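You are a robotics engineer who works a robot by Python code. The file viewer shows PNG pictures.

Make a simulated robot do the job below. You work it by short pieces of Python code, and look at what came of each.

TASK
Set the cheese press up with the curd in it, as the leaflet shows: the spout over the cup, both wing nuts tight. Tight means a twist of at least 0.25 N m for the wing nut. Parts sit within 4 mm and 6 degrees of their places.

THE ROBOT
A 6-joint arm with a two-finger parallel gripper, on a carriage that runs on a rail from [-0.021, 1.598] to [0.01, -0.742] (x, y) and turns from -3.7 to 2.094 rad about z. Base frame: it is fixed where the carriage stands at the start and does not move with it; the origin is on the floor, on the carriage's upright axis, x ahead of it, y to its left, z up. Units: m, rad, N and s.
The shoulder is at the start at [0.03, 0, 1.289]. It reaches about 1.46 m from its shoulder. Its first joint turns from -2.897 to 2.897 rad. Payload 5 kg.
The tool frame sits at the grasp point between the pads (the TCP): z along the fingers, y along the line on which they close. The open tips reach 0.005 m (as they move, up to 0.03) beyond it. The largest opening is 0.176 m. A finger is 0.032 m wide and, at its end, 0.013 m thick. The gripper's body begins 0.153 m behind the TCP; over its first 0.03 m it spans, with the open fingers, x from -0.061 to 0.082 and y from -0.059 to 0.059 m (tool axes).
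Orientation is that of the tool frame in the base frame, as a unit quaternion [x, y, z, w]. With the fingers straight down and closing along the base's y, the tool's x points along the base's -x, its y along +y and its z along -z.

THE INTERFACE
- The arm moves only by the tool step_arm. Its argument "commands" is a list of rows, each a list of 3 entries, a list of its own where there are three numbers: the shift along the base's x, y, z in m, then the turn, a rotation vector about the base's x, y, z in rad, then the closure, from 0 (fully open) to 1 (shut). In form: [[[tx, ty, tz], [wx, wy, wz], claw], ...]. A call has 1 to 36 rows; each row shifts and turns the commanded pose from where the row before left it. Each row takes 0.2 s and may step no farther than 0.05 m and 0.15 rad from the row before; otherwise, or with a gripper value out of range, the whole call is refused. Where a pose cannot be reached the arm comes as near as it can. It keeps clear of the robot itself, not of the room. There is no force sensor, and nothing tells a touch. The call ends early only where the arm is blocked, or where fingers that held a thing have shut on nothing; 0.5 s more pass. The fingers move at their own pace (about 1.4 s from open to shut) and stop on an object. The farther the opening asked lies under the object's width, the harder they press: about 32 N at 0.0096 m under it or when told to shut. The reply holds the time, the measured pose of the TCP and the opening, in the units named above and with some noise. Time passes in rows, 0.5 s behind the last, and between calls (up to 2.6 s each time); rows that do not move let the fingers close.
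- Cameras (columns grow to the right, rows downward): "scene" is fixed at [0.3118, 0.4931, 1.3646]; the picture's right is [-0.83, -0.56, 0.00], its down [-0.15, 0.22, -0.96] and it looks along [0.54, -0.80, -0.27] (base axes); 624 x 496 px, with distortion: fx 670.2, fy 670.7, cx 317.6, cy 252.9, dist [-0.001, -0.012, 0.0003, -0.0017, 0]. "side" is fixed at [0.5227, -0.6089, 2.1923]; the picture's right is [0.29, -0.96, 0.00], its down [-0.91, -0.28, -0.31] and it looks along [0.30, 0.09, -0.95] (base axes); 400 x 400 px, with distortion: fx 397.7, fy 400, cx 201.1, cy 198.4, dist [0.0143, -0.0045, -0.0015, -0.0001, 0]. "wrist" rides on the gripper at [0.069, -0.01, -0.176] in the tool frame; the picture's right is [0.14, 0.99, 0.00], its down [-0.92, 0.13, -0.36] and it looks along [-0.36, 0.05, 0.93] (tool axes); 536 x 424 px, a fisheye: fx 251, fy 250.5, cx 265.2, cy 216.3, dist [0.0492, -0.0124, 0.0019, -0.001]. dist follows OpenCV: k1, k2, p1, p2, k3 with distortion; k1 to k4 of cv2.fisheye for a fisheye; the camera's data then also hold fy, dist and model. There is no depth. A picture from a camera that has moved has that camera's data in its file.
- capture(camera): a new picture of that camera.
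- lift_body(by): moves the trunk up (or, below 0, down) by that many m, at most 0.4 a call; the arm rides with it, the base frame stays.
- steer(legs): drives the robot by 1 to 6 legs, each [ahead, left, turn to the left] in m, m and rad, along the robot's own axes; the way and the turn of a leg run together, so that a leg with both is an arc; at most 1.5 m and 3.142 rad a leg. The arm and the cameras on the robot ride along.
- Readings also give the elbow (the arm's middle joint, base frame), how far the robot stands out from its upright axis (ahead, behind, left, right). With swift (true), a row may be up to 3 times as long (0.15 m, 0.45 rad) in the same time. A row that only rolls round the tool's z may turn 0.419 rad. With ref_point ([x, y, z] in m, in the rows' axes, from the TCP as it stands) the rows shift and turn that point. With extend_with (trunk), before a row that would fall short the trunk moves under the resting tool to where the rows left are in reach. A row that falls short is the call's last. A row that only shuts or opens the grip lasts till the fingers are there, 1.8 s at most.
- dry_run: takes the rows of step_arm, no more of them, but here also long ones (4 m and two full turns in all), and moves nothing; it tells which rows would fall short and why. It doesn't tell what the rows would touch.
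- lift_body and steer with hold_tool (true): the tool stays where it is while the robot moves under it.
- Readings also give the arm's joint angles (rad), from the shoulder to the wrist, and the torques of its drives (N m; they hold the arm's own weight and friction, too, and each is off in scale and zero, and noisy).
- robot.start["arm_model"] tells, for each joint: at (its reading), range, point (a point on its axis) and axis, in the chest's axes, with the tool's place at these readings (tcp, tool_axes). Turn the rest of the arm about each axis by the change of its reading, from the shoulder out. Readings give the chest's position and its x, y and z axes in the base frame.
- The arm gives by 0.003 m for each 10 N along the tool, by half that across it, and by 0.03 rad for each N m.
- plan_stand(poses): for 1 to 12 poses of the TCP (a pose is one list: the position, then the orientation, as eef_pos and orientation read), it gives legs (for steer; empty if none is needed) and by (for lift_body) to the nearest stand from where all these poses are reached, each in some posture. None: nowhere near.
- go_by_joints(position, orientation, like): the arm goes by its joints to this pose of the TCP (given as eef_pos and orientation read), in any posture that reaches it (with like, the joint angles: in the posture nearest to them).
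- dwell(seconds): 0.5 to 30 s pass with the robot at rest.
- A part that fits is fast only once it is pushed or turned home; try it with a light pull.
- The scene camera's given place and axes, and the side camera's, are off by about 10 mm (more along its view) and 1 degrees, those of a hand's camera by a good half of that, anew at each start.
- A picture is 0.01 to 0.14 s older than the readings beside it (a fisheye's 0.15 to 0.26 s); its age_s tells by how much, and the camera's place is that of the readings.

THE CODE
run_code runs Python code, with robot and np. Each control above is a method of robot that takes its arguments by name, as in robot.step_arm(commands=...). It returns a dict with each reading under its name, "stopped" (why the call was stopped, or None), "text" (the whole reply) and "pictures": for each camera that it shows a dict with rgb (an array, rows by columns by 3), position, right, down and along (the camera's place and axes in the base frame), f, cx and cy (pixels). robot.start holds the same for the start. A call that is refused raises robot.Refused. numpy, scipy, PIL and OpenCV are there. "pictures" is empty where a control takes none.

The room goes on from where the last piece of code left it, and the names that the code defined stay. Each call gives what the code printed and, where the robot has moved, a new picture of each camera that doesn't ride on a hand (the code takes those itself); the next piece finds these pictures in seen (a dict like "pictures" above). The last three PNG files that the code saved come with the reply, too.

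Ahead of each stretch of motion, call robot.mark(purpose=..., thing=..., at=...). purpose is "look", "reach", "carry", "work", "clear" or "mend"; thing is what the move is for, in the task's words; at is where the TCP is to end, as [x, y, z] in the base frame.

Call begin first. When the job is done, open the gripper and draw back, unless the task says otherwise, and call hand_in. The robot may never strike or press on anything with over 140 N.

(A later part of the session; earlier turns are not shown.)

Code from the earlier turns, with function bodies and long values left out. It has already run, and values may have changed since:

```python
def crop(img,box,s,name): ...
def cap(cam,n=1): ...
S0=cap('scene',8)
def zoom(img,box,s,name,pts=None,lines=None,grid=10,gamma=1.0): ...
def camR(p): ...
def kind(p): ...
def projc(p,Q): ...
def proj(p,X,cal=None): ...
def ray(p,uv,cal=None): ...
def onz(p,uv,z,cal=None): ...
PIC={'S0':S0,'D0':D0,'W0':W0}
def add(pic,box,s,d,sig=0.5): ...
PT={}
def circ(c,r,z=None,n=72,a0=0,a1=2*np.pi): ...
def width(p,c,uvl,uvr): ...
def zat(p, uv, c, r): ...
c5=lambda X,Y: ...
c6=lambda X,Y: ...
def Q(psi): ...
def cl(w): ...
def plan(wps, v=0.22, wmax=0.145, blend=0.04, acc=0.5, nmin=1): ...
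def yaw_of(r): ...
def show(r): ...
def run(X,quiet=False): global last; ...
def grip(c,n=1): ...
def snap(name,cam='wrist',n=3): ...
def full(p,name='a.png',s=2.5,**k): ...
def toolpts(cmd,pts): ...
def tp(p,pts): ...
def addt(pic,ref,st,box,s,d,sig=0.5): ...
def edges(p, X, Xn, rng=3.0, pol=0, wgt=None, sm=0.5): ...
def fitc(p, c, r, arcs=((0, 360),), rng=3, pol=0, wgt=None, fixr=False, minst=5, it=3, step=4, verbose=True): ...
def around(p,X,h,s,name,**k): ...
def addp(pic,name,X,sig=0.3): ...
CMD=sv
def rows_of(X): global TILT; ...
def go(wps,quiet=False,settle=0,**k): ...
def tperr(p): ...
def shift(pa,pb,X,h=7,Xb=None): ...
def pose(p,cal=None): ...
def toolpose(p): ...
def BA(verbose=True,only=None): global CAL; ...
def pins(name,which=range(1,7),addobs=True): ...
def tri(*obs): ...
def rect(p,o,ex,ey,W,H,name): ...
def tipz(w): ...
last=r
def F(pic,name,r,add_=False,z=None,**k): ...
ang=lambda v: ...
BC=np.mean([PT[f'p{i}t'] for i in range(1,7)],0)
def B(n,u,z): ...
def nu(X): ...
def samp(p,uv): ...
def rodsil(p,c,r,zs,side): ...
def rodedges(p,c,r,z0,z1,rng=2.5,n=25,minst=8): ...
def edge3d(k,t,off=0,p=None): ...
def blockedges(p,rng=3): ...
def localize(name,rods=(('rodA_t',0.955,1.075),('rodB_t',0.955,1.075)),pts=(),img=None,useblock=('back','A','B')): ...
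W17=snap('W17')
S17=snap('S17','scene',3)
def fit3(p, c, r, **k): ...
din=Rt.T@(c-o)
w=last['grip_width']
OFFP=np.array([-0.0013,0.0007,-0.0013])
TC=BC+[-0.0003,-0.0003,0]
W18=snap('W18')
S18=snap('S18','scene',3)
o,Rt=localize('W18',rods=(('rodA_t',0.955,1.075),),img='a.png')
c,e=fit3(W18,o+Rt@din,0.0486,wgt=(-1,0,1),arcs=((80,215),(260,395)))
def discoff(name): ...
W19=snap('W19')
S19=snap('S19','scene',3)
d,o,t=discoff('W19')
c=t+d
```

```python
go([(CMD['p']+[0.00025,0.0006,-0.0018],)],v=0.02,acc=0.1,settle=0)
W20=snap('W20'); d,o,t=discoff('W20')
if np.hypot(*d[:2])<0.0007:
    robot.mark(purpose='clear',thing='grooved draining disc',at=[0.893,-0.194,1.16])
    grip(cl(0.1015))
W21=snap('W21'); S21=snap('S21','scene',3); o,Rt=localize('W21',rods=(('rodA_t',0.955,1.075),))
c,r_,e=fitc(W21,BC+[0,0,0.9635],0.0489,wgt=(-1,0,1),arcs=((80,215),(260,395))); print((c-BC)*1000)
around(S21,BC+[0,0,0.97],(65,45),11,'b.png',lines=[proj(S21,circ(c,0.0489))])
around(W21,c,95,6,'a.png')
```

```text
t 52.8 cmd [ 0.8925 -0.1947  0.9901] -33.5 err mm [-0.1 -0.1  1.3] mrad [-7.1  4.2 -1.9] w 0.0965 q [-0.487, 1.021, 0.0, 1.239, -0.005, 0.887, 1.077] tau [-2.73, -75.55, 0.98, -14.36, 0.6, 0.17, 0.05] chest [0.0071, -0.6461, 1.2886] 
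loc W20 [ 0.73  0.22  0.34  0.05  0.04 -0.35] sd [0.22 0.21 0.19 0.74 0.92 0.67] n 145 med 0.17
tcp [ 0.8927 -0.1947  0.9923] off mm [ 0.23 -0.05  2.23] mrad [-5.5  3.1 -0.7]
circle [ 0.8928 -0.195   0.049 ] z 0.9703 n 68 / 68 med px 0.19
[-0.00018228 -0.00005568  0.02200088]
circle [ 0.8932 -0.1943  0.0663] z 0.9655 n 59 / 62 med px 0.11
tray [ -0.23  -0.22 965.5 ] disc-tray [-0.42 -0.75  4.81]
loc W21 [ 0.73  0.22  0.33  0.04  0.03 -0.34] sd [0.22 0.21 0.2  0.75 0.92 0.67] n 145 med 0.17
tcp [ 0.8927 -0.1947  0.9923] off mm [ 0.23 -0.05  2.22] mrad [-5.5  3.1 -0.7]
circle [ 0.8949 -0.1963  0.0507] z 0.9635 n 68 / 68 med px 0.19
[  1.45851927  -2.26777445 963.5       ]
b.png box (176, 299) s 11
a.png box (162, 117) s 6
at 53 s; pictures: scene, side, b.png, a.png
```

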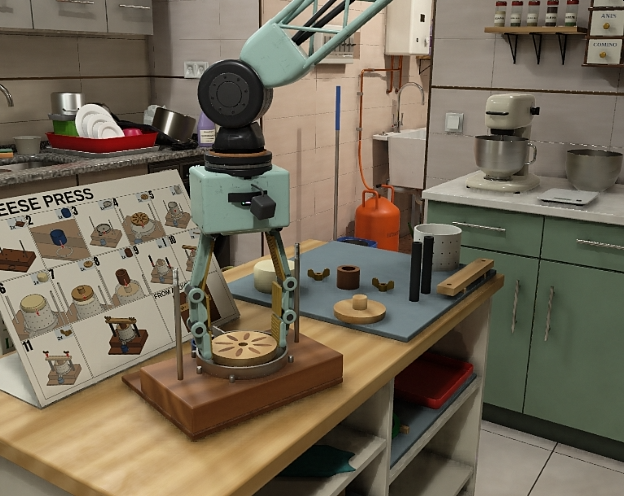

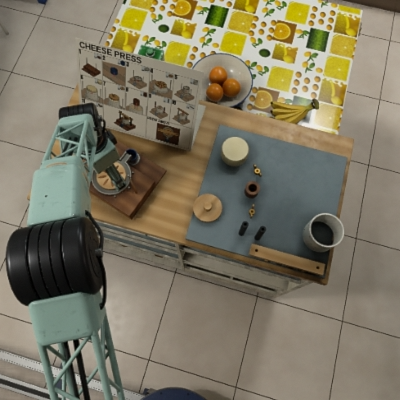

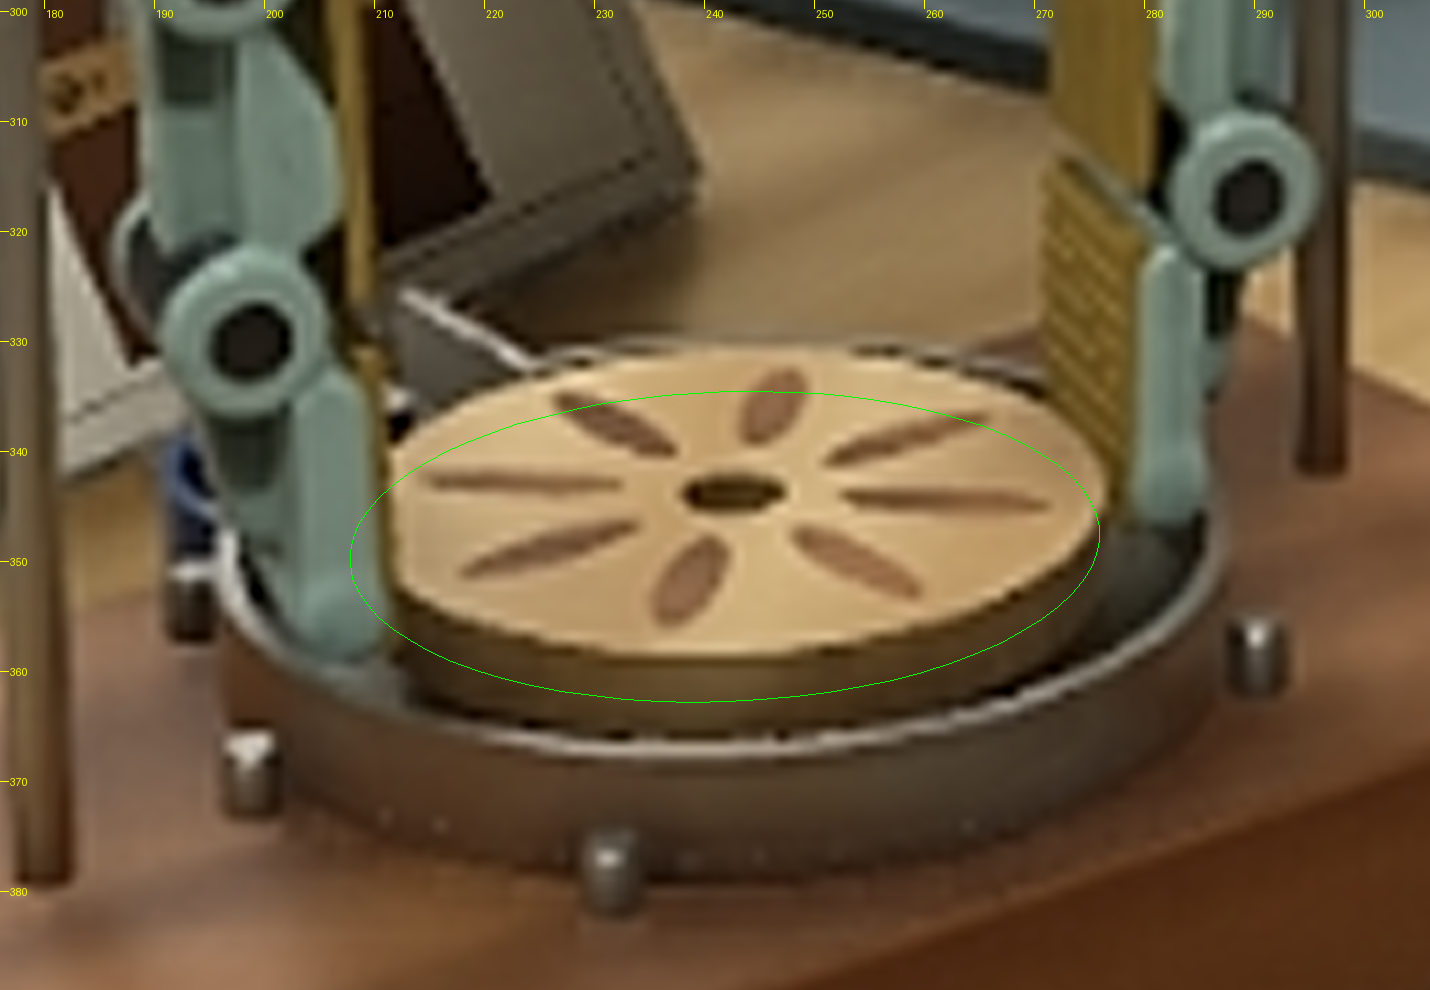

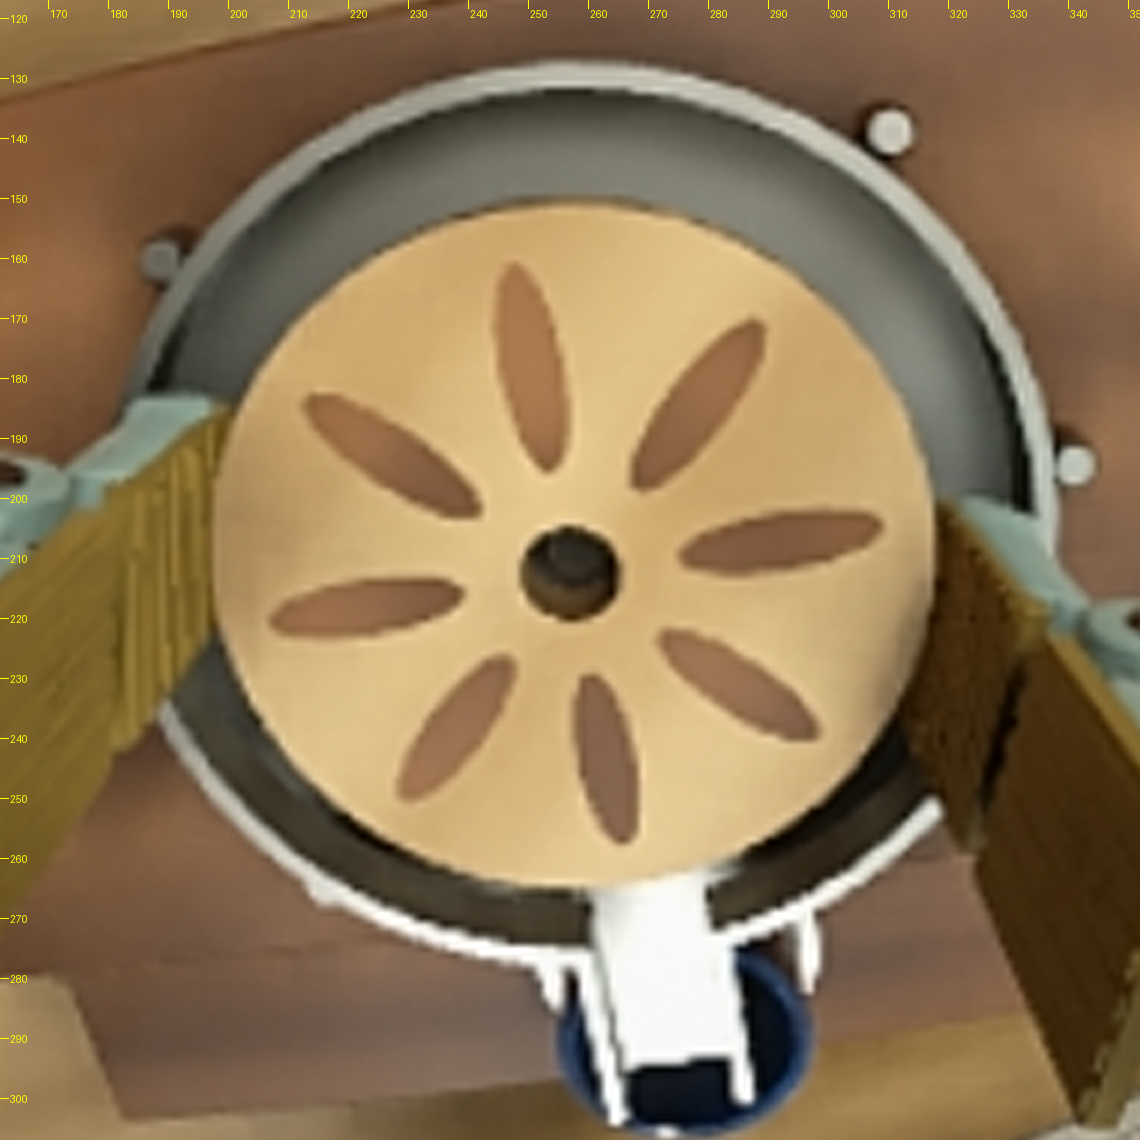

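```python
go([(CMD['p']+[0.0002,0.0002,0.0028],)],v=0.02,acc=0.1,settle=1)
W22=snap('W22'); d,o,t=discoff('W22')
if np.hypot(*d[:2])<0.0006:
    robot.mark(purpose='clear',thing='grooved draining disc',at=[0.893,-0.194,1.16])
    grip(cl(0.104))
W23=snap('W23'); S23=snap('S23','scene',3); o,Rt=localize('W23',rods=(('rodA_t',0.955,1.075),))
c,r_,e=fitc(W23,BC+[0,0,0.9635],0.0489,wgt=(-1,0,1),arcs=((80,215),(260,395))); print((c-BC)*1000)
around(S23,BC+[0,0,0.97],(65,45),11,'b.png',lines=[proj(S23,circ(c,0.0489))])
around(W23,c,95,6,'a.png')
```

```text
t 53.5 cmd [ 0.8927 -0.1945  0.9929] -33.5 err mm [-0.6 -0.  -1.1] mrad [ 0.6  1.9 -1.9] w 0.0965 q [-0.485, 1.019, 0.0, 1.246, 0.002, 0.878, 1.073] tau [-1.13, -78.79, 1.66, -16.19, 0.13, 0.14, 0.02] chest [0.0072, -0.6461, 1.2885] 
loc W22 [-0.66  0.3  -1.61 -2.11 -0.27  1.77] sd [0.23 0.21 0.37 0.86 0.93 0.71] n 145 med 0.32
tcp [ 0.8922 -0.1946  0.9911] off mm [-0.46 -0.06 -1.8 ] mrad [-1.7  0.9 -0.2]
circle [ 0.8923 -0.1947  0.0489] z 0.9691 n 68 / 68 med px 0.19
[-0.00014876  0.00000059  0.02200006]
circle [ 0.8928 -0.1939  0.066 ] z 0.9655 n 60 / 62 med px 0.1
tray [ -0.62   0.16 965.5 ] disc-tray [-0.47 -0.79  3.58]
loc W23 [-0.67  0.29 -1.56 -2.17 -0.29  1.79] sd [0.23 0.21 0.36 0.85 0.93 0.71] n 145 med 0.32
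tcp [ 0.8922 -0.1946  0.9911] off mm [-0.46 -0.08 -1.74] mrad [-1.8  0.9 -0.2]
circle [ 0.8941 -0.1957  0.0504] z 0.9635 n 68 / 68 med px 0.2
[  0.677546    -1.69710313 963.5       ]
b.png box (176, 299) s 11
a.png box (162, 117) s 6
at 54 s; pictures: scene, side, b.png, a.png
```

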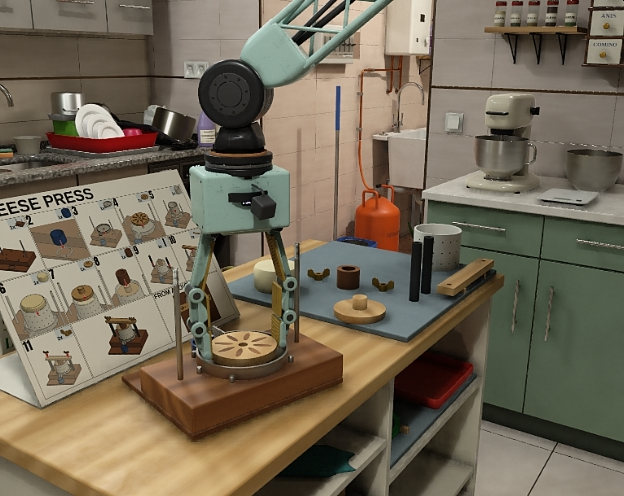

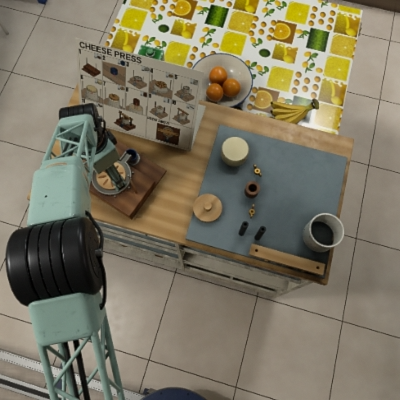

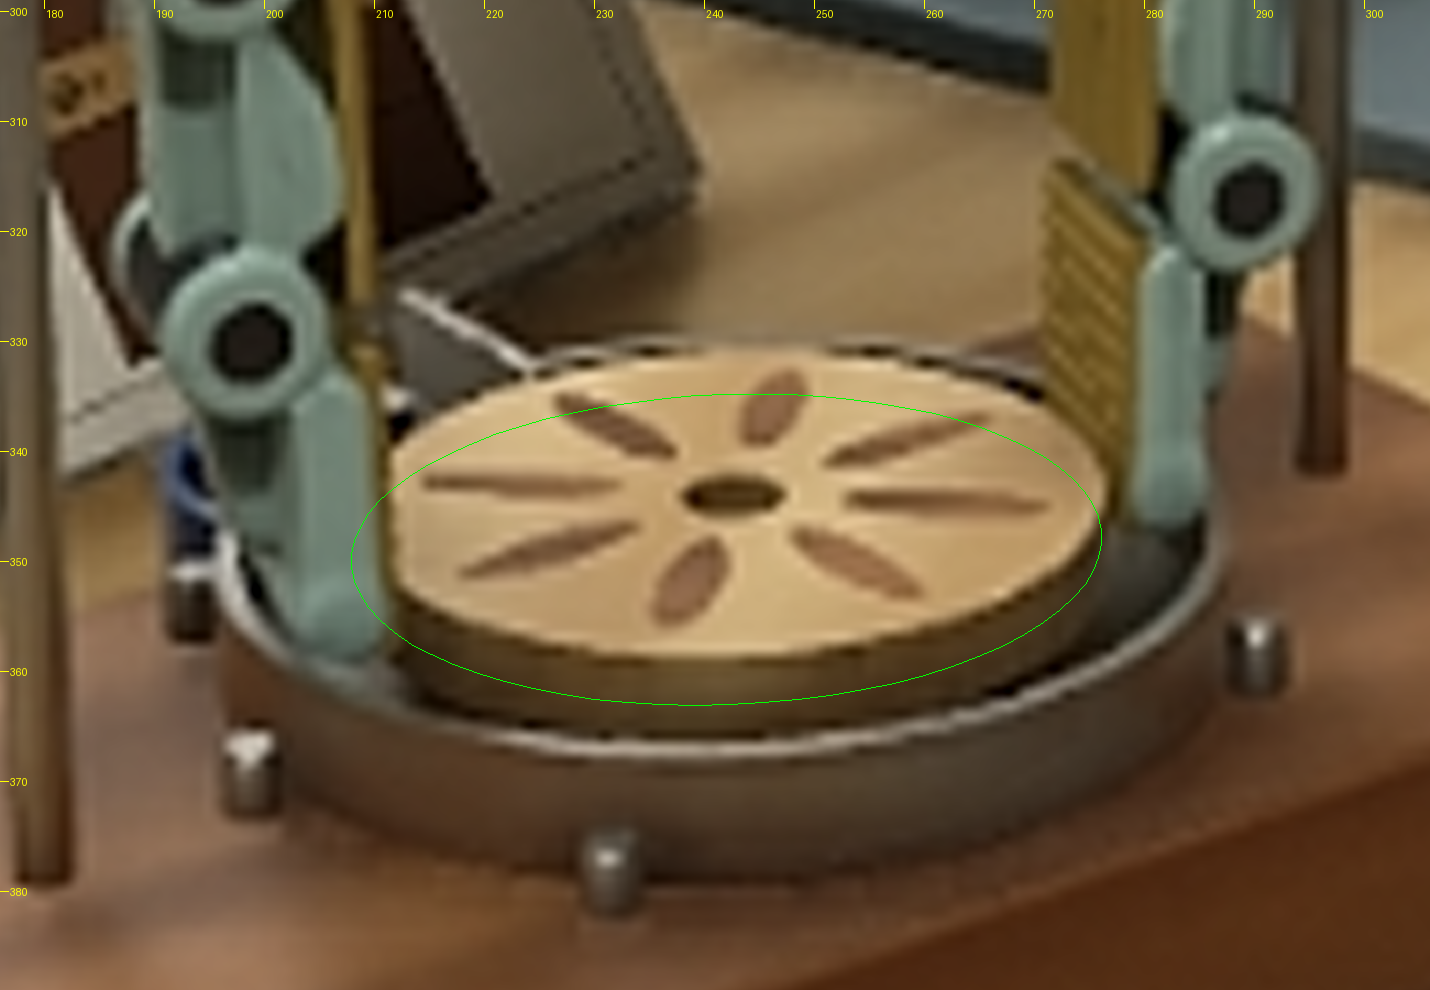

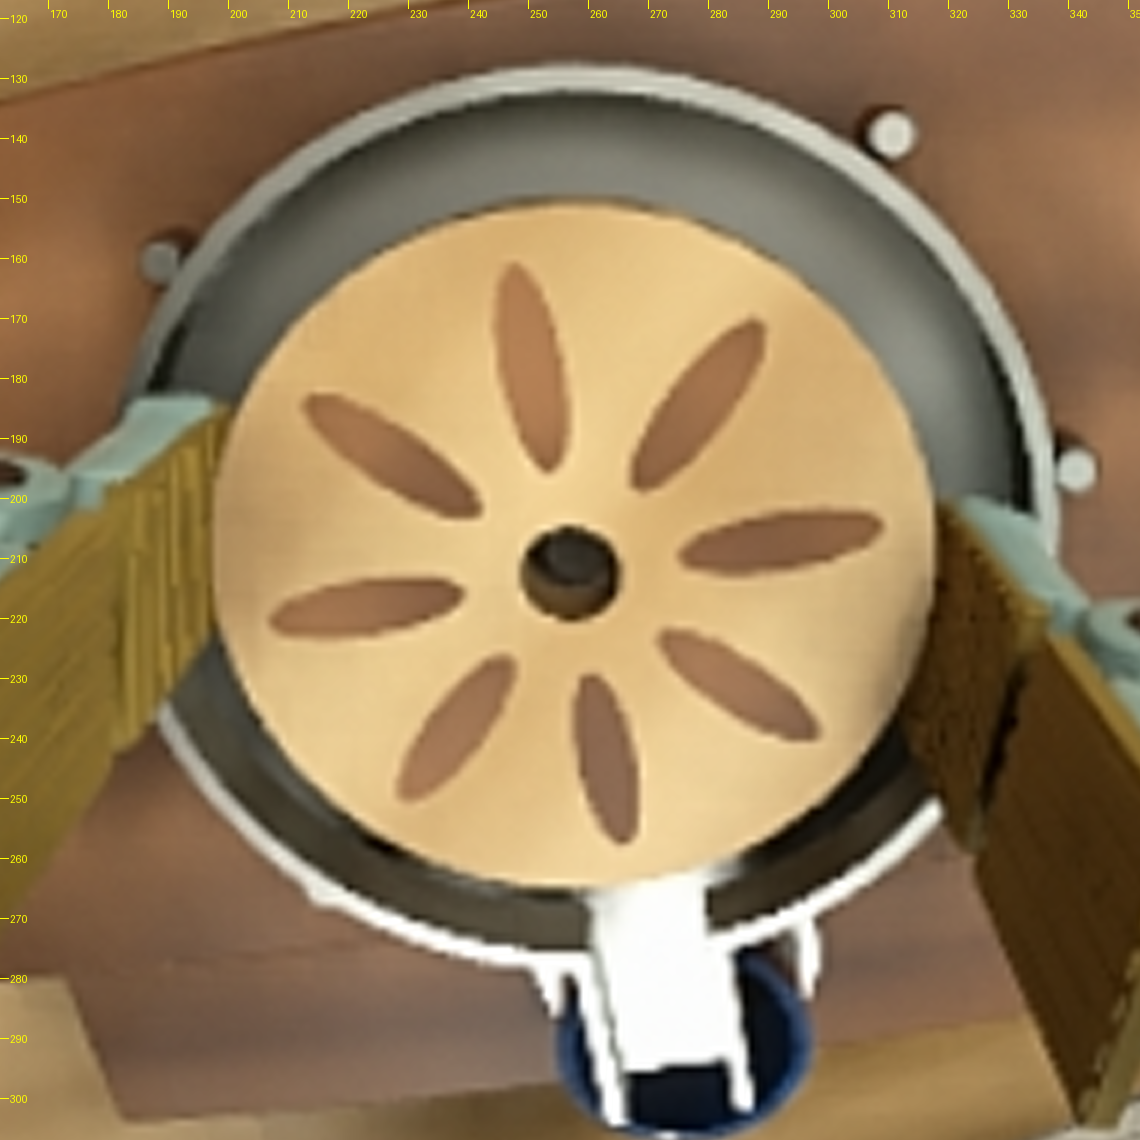

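```python
go([(CMD['p']+[0.0008,0.001,0.001],)],v=0.02,acc=0.1,settle=0)
W22=snap('W22'); d,o,t=discoff('W22')
if np.hypot(*d[:2])<0.00065:
    robot.mark(purpose='clear',thing='grooved draining disc',at=[0.893,-0.194,1.16])
    grip(cl(0.104))
W23=snap('W23'); S23=snap('S23','scene',3); o,Rt=localize('W23',rods=(('rodA_t',0.955,1.075),))
c,r_,e=fitc(W23,BC+[0,0,0.9635],0.0489,wgt=(-1,0,1),arcs=((80,215),(260,395))); print((c-BC)*1000)
around(S23,BC+[0,0,0.97],(65,45),11,'b.png',lines=[proj(S23,circ(c,0.0489))])
around(W23,c,95,6,'a.png')
```

```text
t 54.2 cmd [ 0.8935 -0.1935  0.9939] -33.5 err mm [ 0.  -0.3  0. ] mrad [-1.3  2.5 -1.9] w 0.0965 q [-0.485, 1.019, 0.0, 1.239, 0.002, 0.885, 1.073] tau [-1.82, -79.07, 1.5, -16.86, 0.0, 0.02, 0.04] chest [0.0073, -0.6461, 1.2886] 
loc W22 [-0.59  0.23 -0.49 -1.83 -0.13  1.24] sd [0.22 0.21 0.22 0.76 0.93 0.68] n 145 med 0.31
tcp [ 0.8924 -0.1931  0.9934] off mm [-1.08  0.37 -0.52] mrad [-0.5  1.1 -1.9]
circle [ 0.8925 -0.1932  0.0489] z 0.9714 n 68 / 68 med px 0.19
[-0.00013495  0.00001646  0.02199991]
circle [ 0.893  -0.1943  0.0662] z 0.9655 n 60 / 62 med px 0.1
tray [ -0.4   -0.21 965.5 ] disc-tray [-0.52  1.06  5.86]
loc W23 [-0.59  0.24 -0.46 -1.89 -0.15  1.27] sd [0.22 0.21 0.22 0.76 0.93 0.69] n 145 med 0.32
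tcp [ 0.8924 -0.1931  0.9934] off mm [-1.08  0.36 -0.5 ] mrad [-0.6  1.1 -1.9]
circle [ 0.8949 -0.1947  0.051 ] z 0.9635 n 68 / 68 med px 0.12
[  1.52997172  -0.63897966 963.5       ]
b.png box (176, 299) s 11
a.png box (162, 117) s 6
at 54 s; pictures: scene, side, b.png, a.png
```

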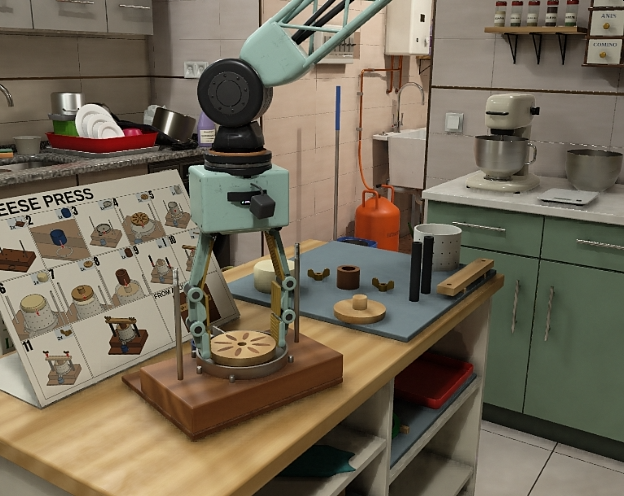

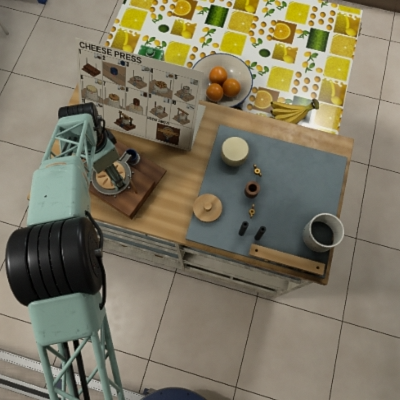

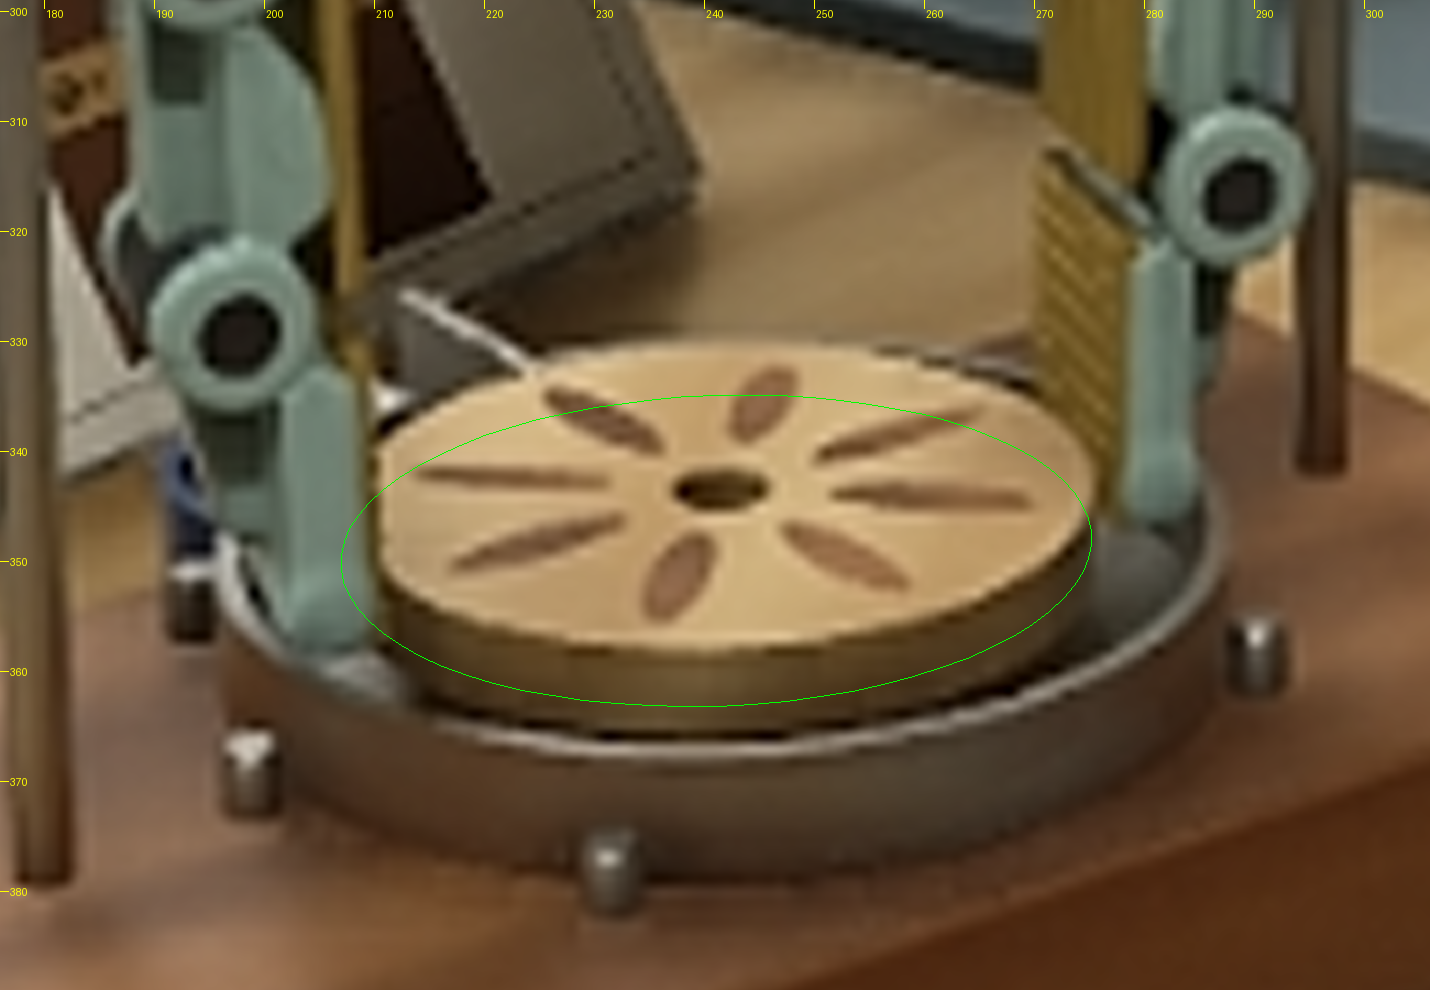

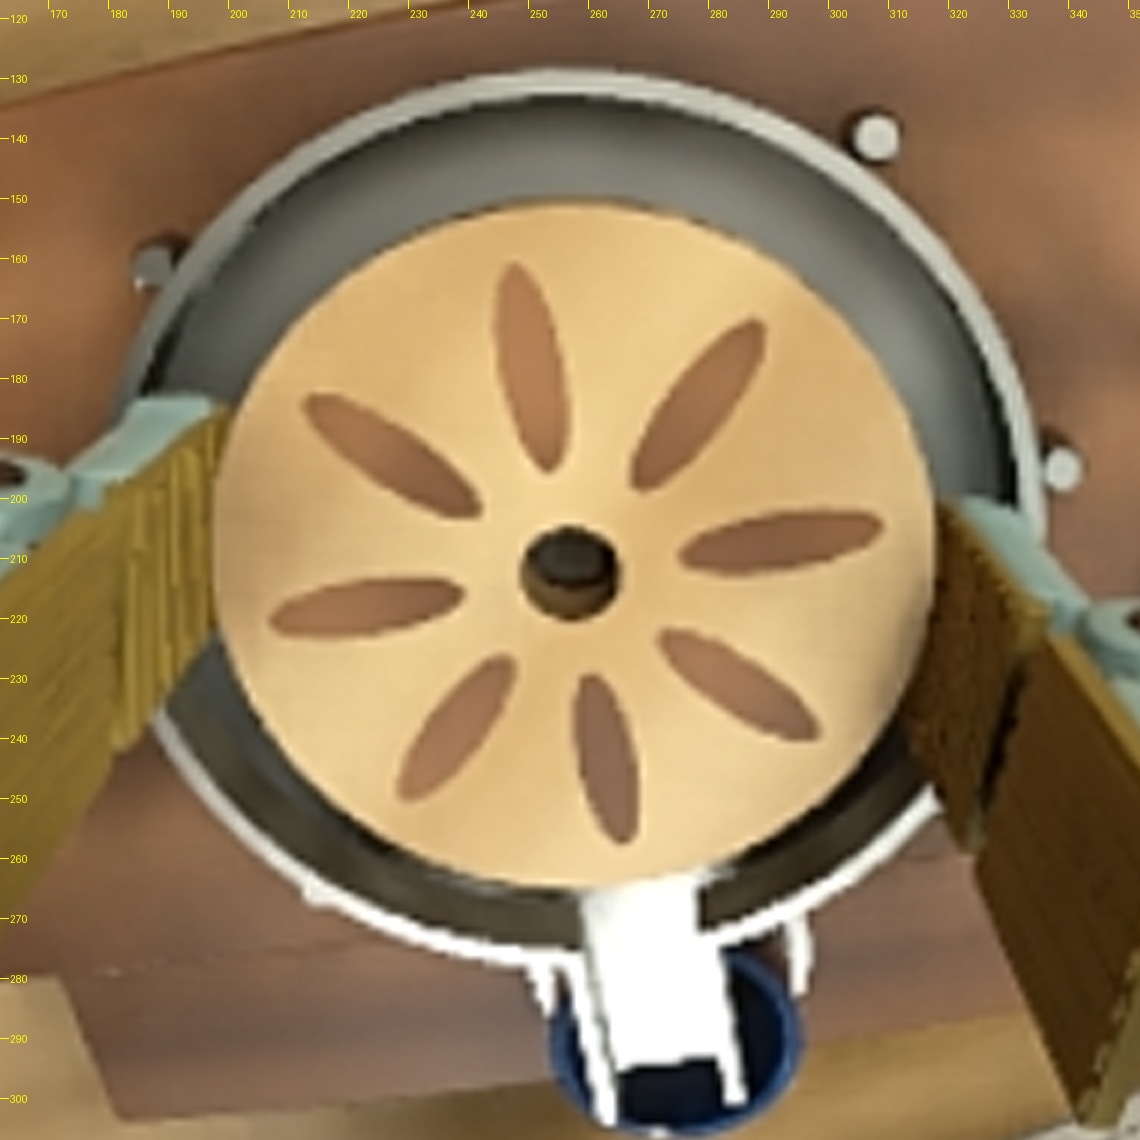

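```python
for n in ['p3','p4','rodA_b','rodB_b','bA0','bB0']: print(n,shift(S0,S23,PT[n],h=5))
go([(CMD['p']+[0.0004,-0.0009,0.0],)],v=0.02,acc=0.1,settle=0)
W22=snap('W22'); d,o,t=discoff('W22')
if np.hypot(*d[:2])<0.0008:
    robot.mark(purpose='clear',thing='grooved draining disc',at=[0.893,-0.194,1.16])
    grip(cl(0.104))
W23=snap('W23'); S23=snap('S23','scene',3); o,Rt=localize('W23',rods=(('rodA_t',0.955,1.075),),img='c.png')
c,r_,e=fitc(W23,BC+[0,0,0.9635],0.0489,wgt=(-1,0,1),arcs=((80,215),(260,395))); print((c-BC)*1000)
around(S23,BC+[0,0,0.97],(65,45),11,'b.png',lines=[proj(S23,circ(c,0.0489))])
around(W23,c,95,6,'a.png')
```

```text
p3 None
p4 (array([0.09, 0.07], dtype=float32), 0.687)
rodA_b (array([0.04, 0.03], dtype=float32), 0.996)
rodB_b (array([-0.24,  0.11], dtype=float32), 0.92)
bA0 (array([-0.01,  0.01], dtype=float32), 0.999)
bB0 (array([-0.01, -0.07], dtype=float32), 0.999)
t 54.8 cmd [ 0.8939 -0.1944  0.9939] -33.5 err mm [0.2 0.8 1.2] mrad [ 0.6  1.9 -1.9] w 0.0965 q [-0.485, 1.019, 0.0, 1.239, 0.002, 0.885, 1.072] tau [-1.85, -79.18, 1.18, -16.55, 0.09, -0.1, 0.0] chest [0.0073, -0.6461, 1.2886] 
loc W22 [-1.47  1.88 -1.49 -0.98  0.09  0.65] sd [0.22 0.21 0.2  0.75 0.92 0.69] n 145 med 0.23
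tcp [ 0.8934 -0.1933  0.9937] off mm [-0.44  1.12 -0.19] mrad [-0.9  2.4 -0.8]
circle [ 0.8934 -0.1934  0.0489] z 0.9717 n 68 / 68 med px 0.2
[-0.00007045 -0.00004548  0.02200006]
circle [ 0.893  -0.1942  0.0662] z 0.9655 n 61 / 62 med px 0.1
tray [ -0.37  -0.18 965.5 ] disc-tray [0.38 0.85 6.19]
loc W23 [-1.47  1.88 -1.48 -0.98  0.09  0.65] sd [0.22 0.21 0.2  0.75 0.92 0.69] n 145 med 0.22
tcp [ 0.8934 -0.1933  0.9937] off mm [-0.44  1.12 -0.18] mrad [-0.9  2.4 -0.8]
circle [ 0.896  -0.1949  0.051 ] z 0.9635 n 68 / 68 med px 0.17
[  2.61581845  -0.87554683 963.5       ]
b.png box (176, 299) s 11
a.png box (162, 117) s 6
at 55 s; pictures: scene, side, c.png, b.png, a.png
```

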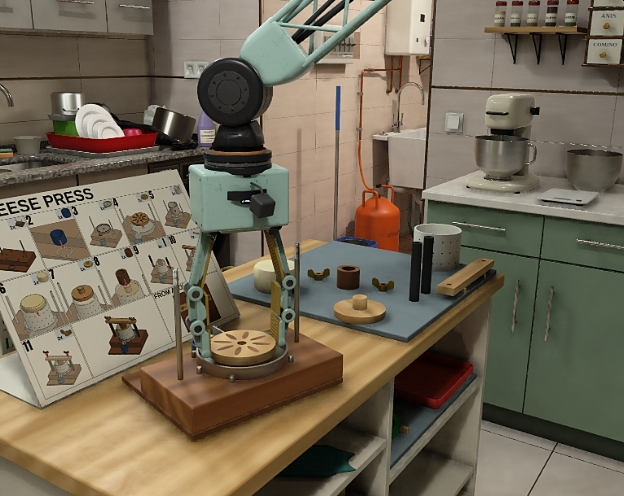

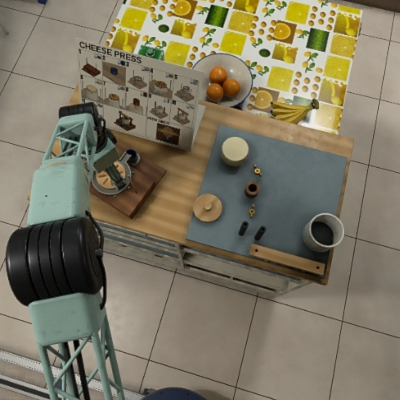

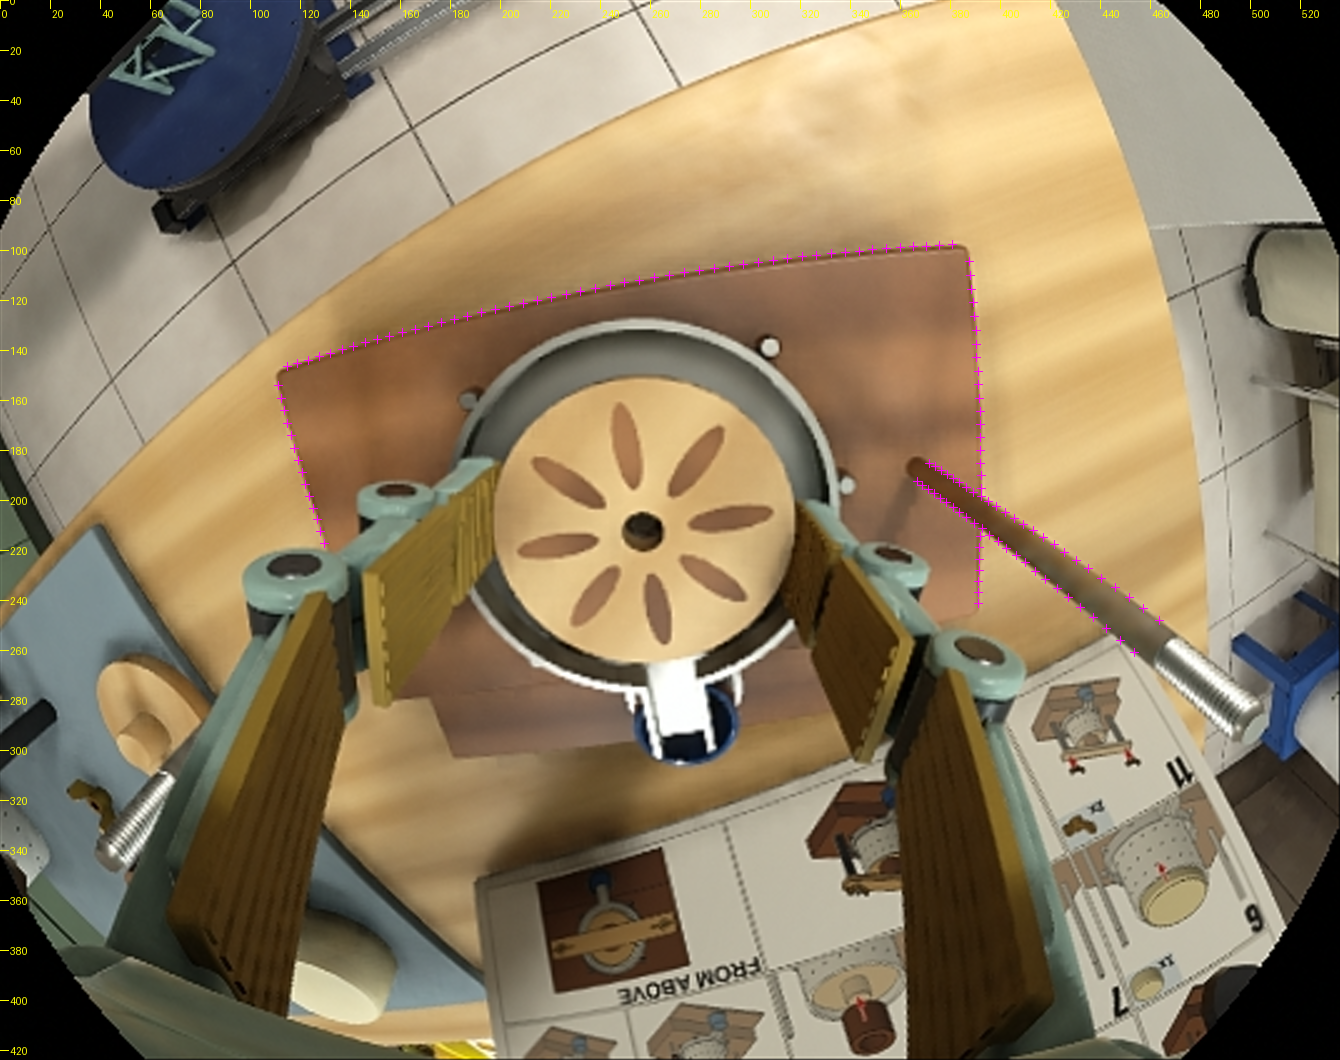

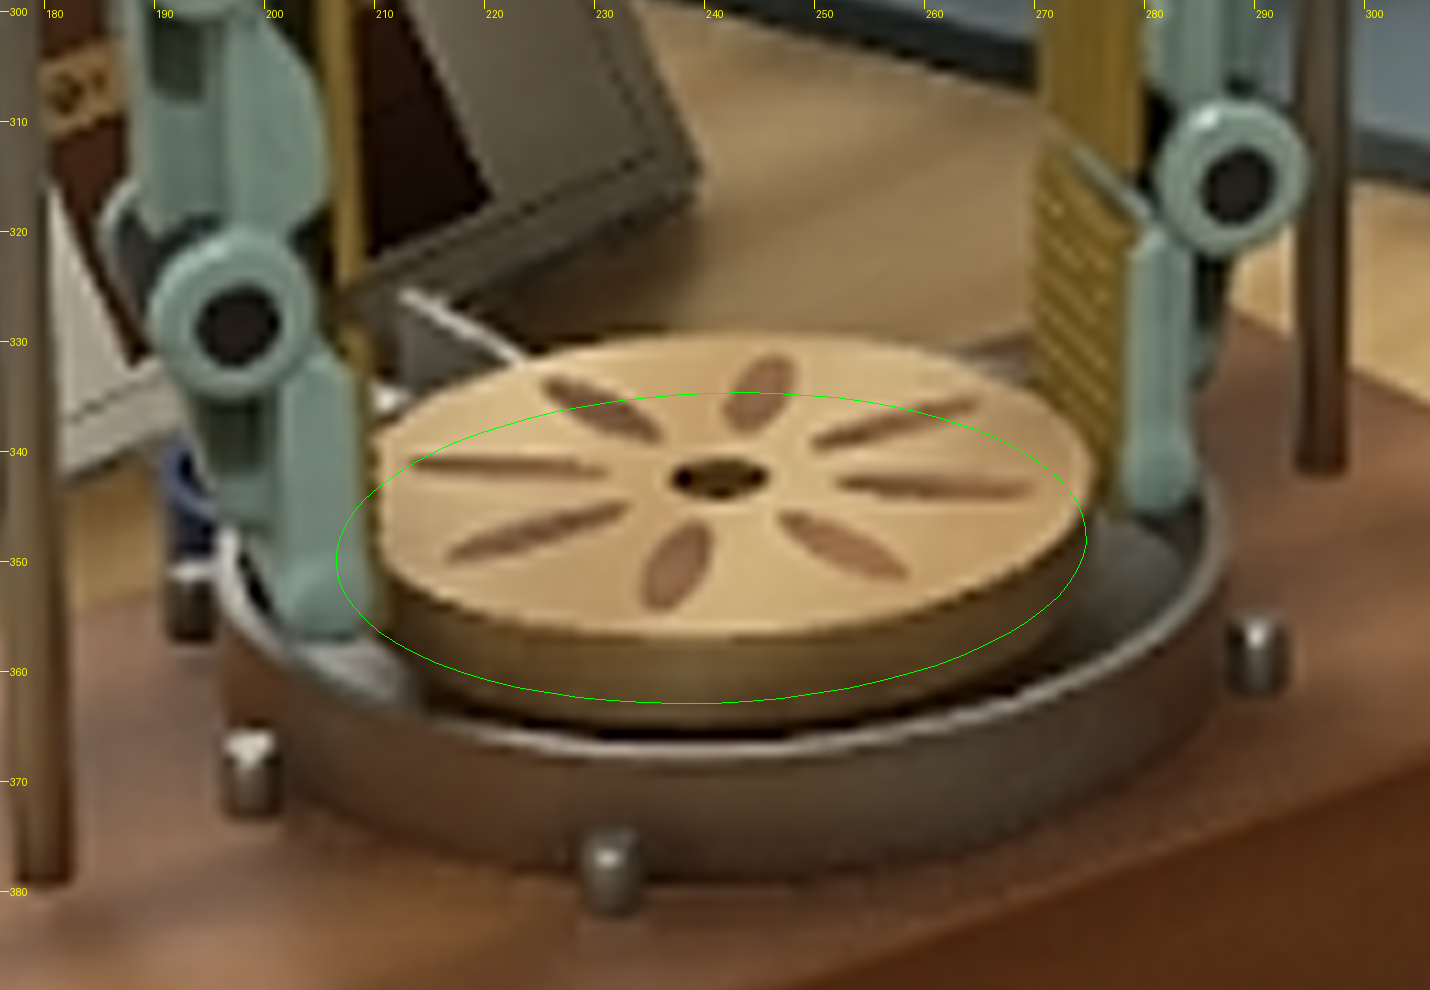

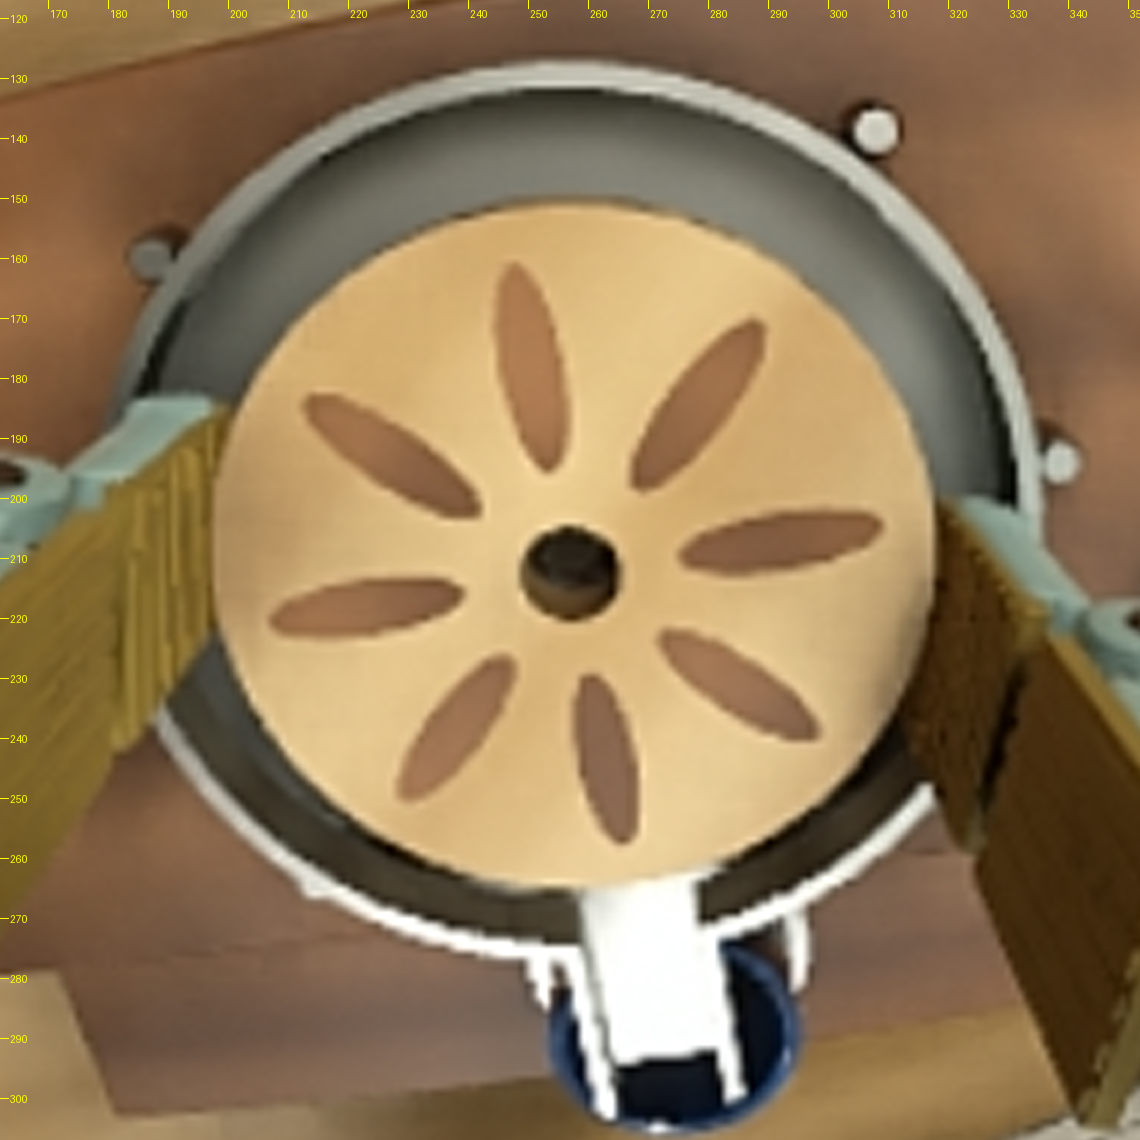

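```python
go([(CMD['p']+[-0.00035,-0.0007,-0.0004],)],v=0.02,acc=0.1,settle=2)
W22=snap('W22'); d,o,t=discoff('W22')
if np.hypot(*d[:2])<0.001:
    robot.mark(purpose='clear',thing='grooved draining disc',at=[0.893,-0.194,1.16])
    grip(cl(0.104))
W23=snap('W23'); S23=snap('S23','scene',3); o,Rt=localize('W23',rods=(('rodA_t',0.955,1.075),))
c,r_,e=fitc(W23,BC+[0,0,0.9635],0.0489,wgt=(-1,0,1),arcs=((80,215),(260,395))); print((c-BC)*1000)
around(S23,BC+[0,0,0.97],(65,45),11,'b.png',lines=[proj(S23,circ(c,0.0489))])
around(W23,c,95,6,'a.png')
```

```text
t 55.4 cmd [ 0.8935 -0.1951  0.9935] -33.5 err mm [-0.2  1.4 -0.3] mrad [-1.3  2.5 -1.9] w 0.0965 q [-0.485, 1.019, 0.0, 1.239, 0.002, 0.883, 1.073] tau [-1.52, -79.55, 1.58, -16.34, -0.13, 0.03, -0.03] chest [0.0073, -0.646, 1.2886] 
loc W22 [ 0.21 -0.03 -1.43 -1.48 -0.29  0.65] sd [0.22 0.21 0.2  0.76 0.92 0.68] n 145 med 0.25
tcp [ 0.8939 -0.1941  0.9934] off mm [ 0.33  1.   -0.08] mrad [-0.8  1.5 -1.2]
circle [ 0.8939 -0.1942  0.0489] z 0.9714 n 68 / 68 med px 0.19
[-0.00010366 -0.00002574  0.02199999]
circle [ 0.893  -0.1943  0.0662] z 0.9655 n 60 / 62 med px 0.1
tray [ -0.38  -0.23 965.5 ] disc-tray [0.87 0.08 5.9 ]
t 56.2 cmd [ 0.8935 -0.1951  0.9935] -33.5 err mm [ 0.3  0.5 -0.5] mrad [ 0.6  1.9 -1.9] w 0.1036 q [-0.485, 1.018, 0.0, 1.243, 0.002, 0.881, 1.073] tau [-1.57, -78.2, 1.6, -16.24, 0.06, 0.02, -0.04] chest [0.0072, -0.6461, 1.2886] 
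loc W23 [ 0.56  0.1  -1.23 -1.29 -0.41  0.78] sd [0.22 0.21 0.2  0.75 0.92 0.67] n 145 med 0.24
tcp [ 0.8931 -0.1945  0.9936] off mm [-0.43  0.55  0.09] mrad [-0.7  0.4 -1.3]
circle [ 0.8928 -0.1947  0.0487] z 0.9635 n 68 / 68 med px 0.12
[ -0.58652734  -0.65230778 963.5       ]
b.png box (176, 299) s 11
a.png box (162, 113) s 6
at 56 s; pictures: scene, side, b.png, a.png
```

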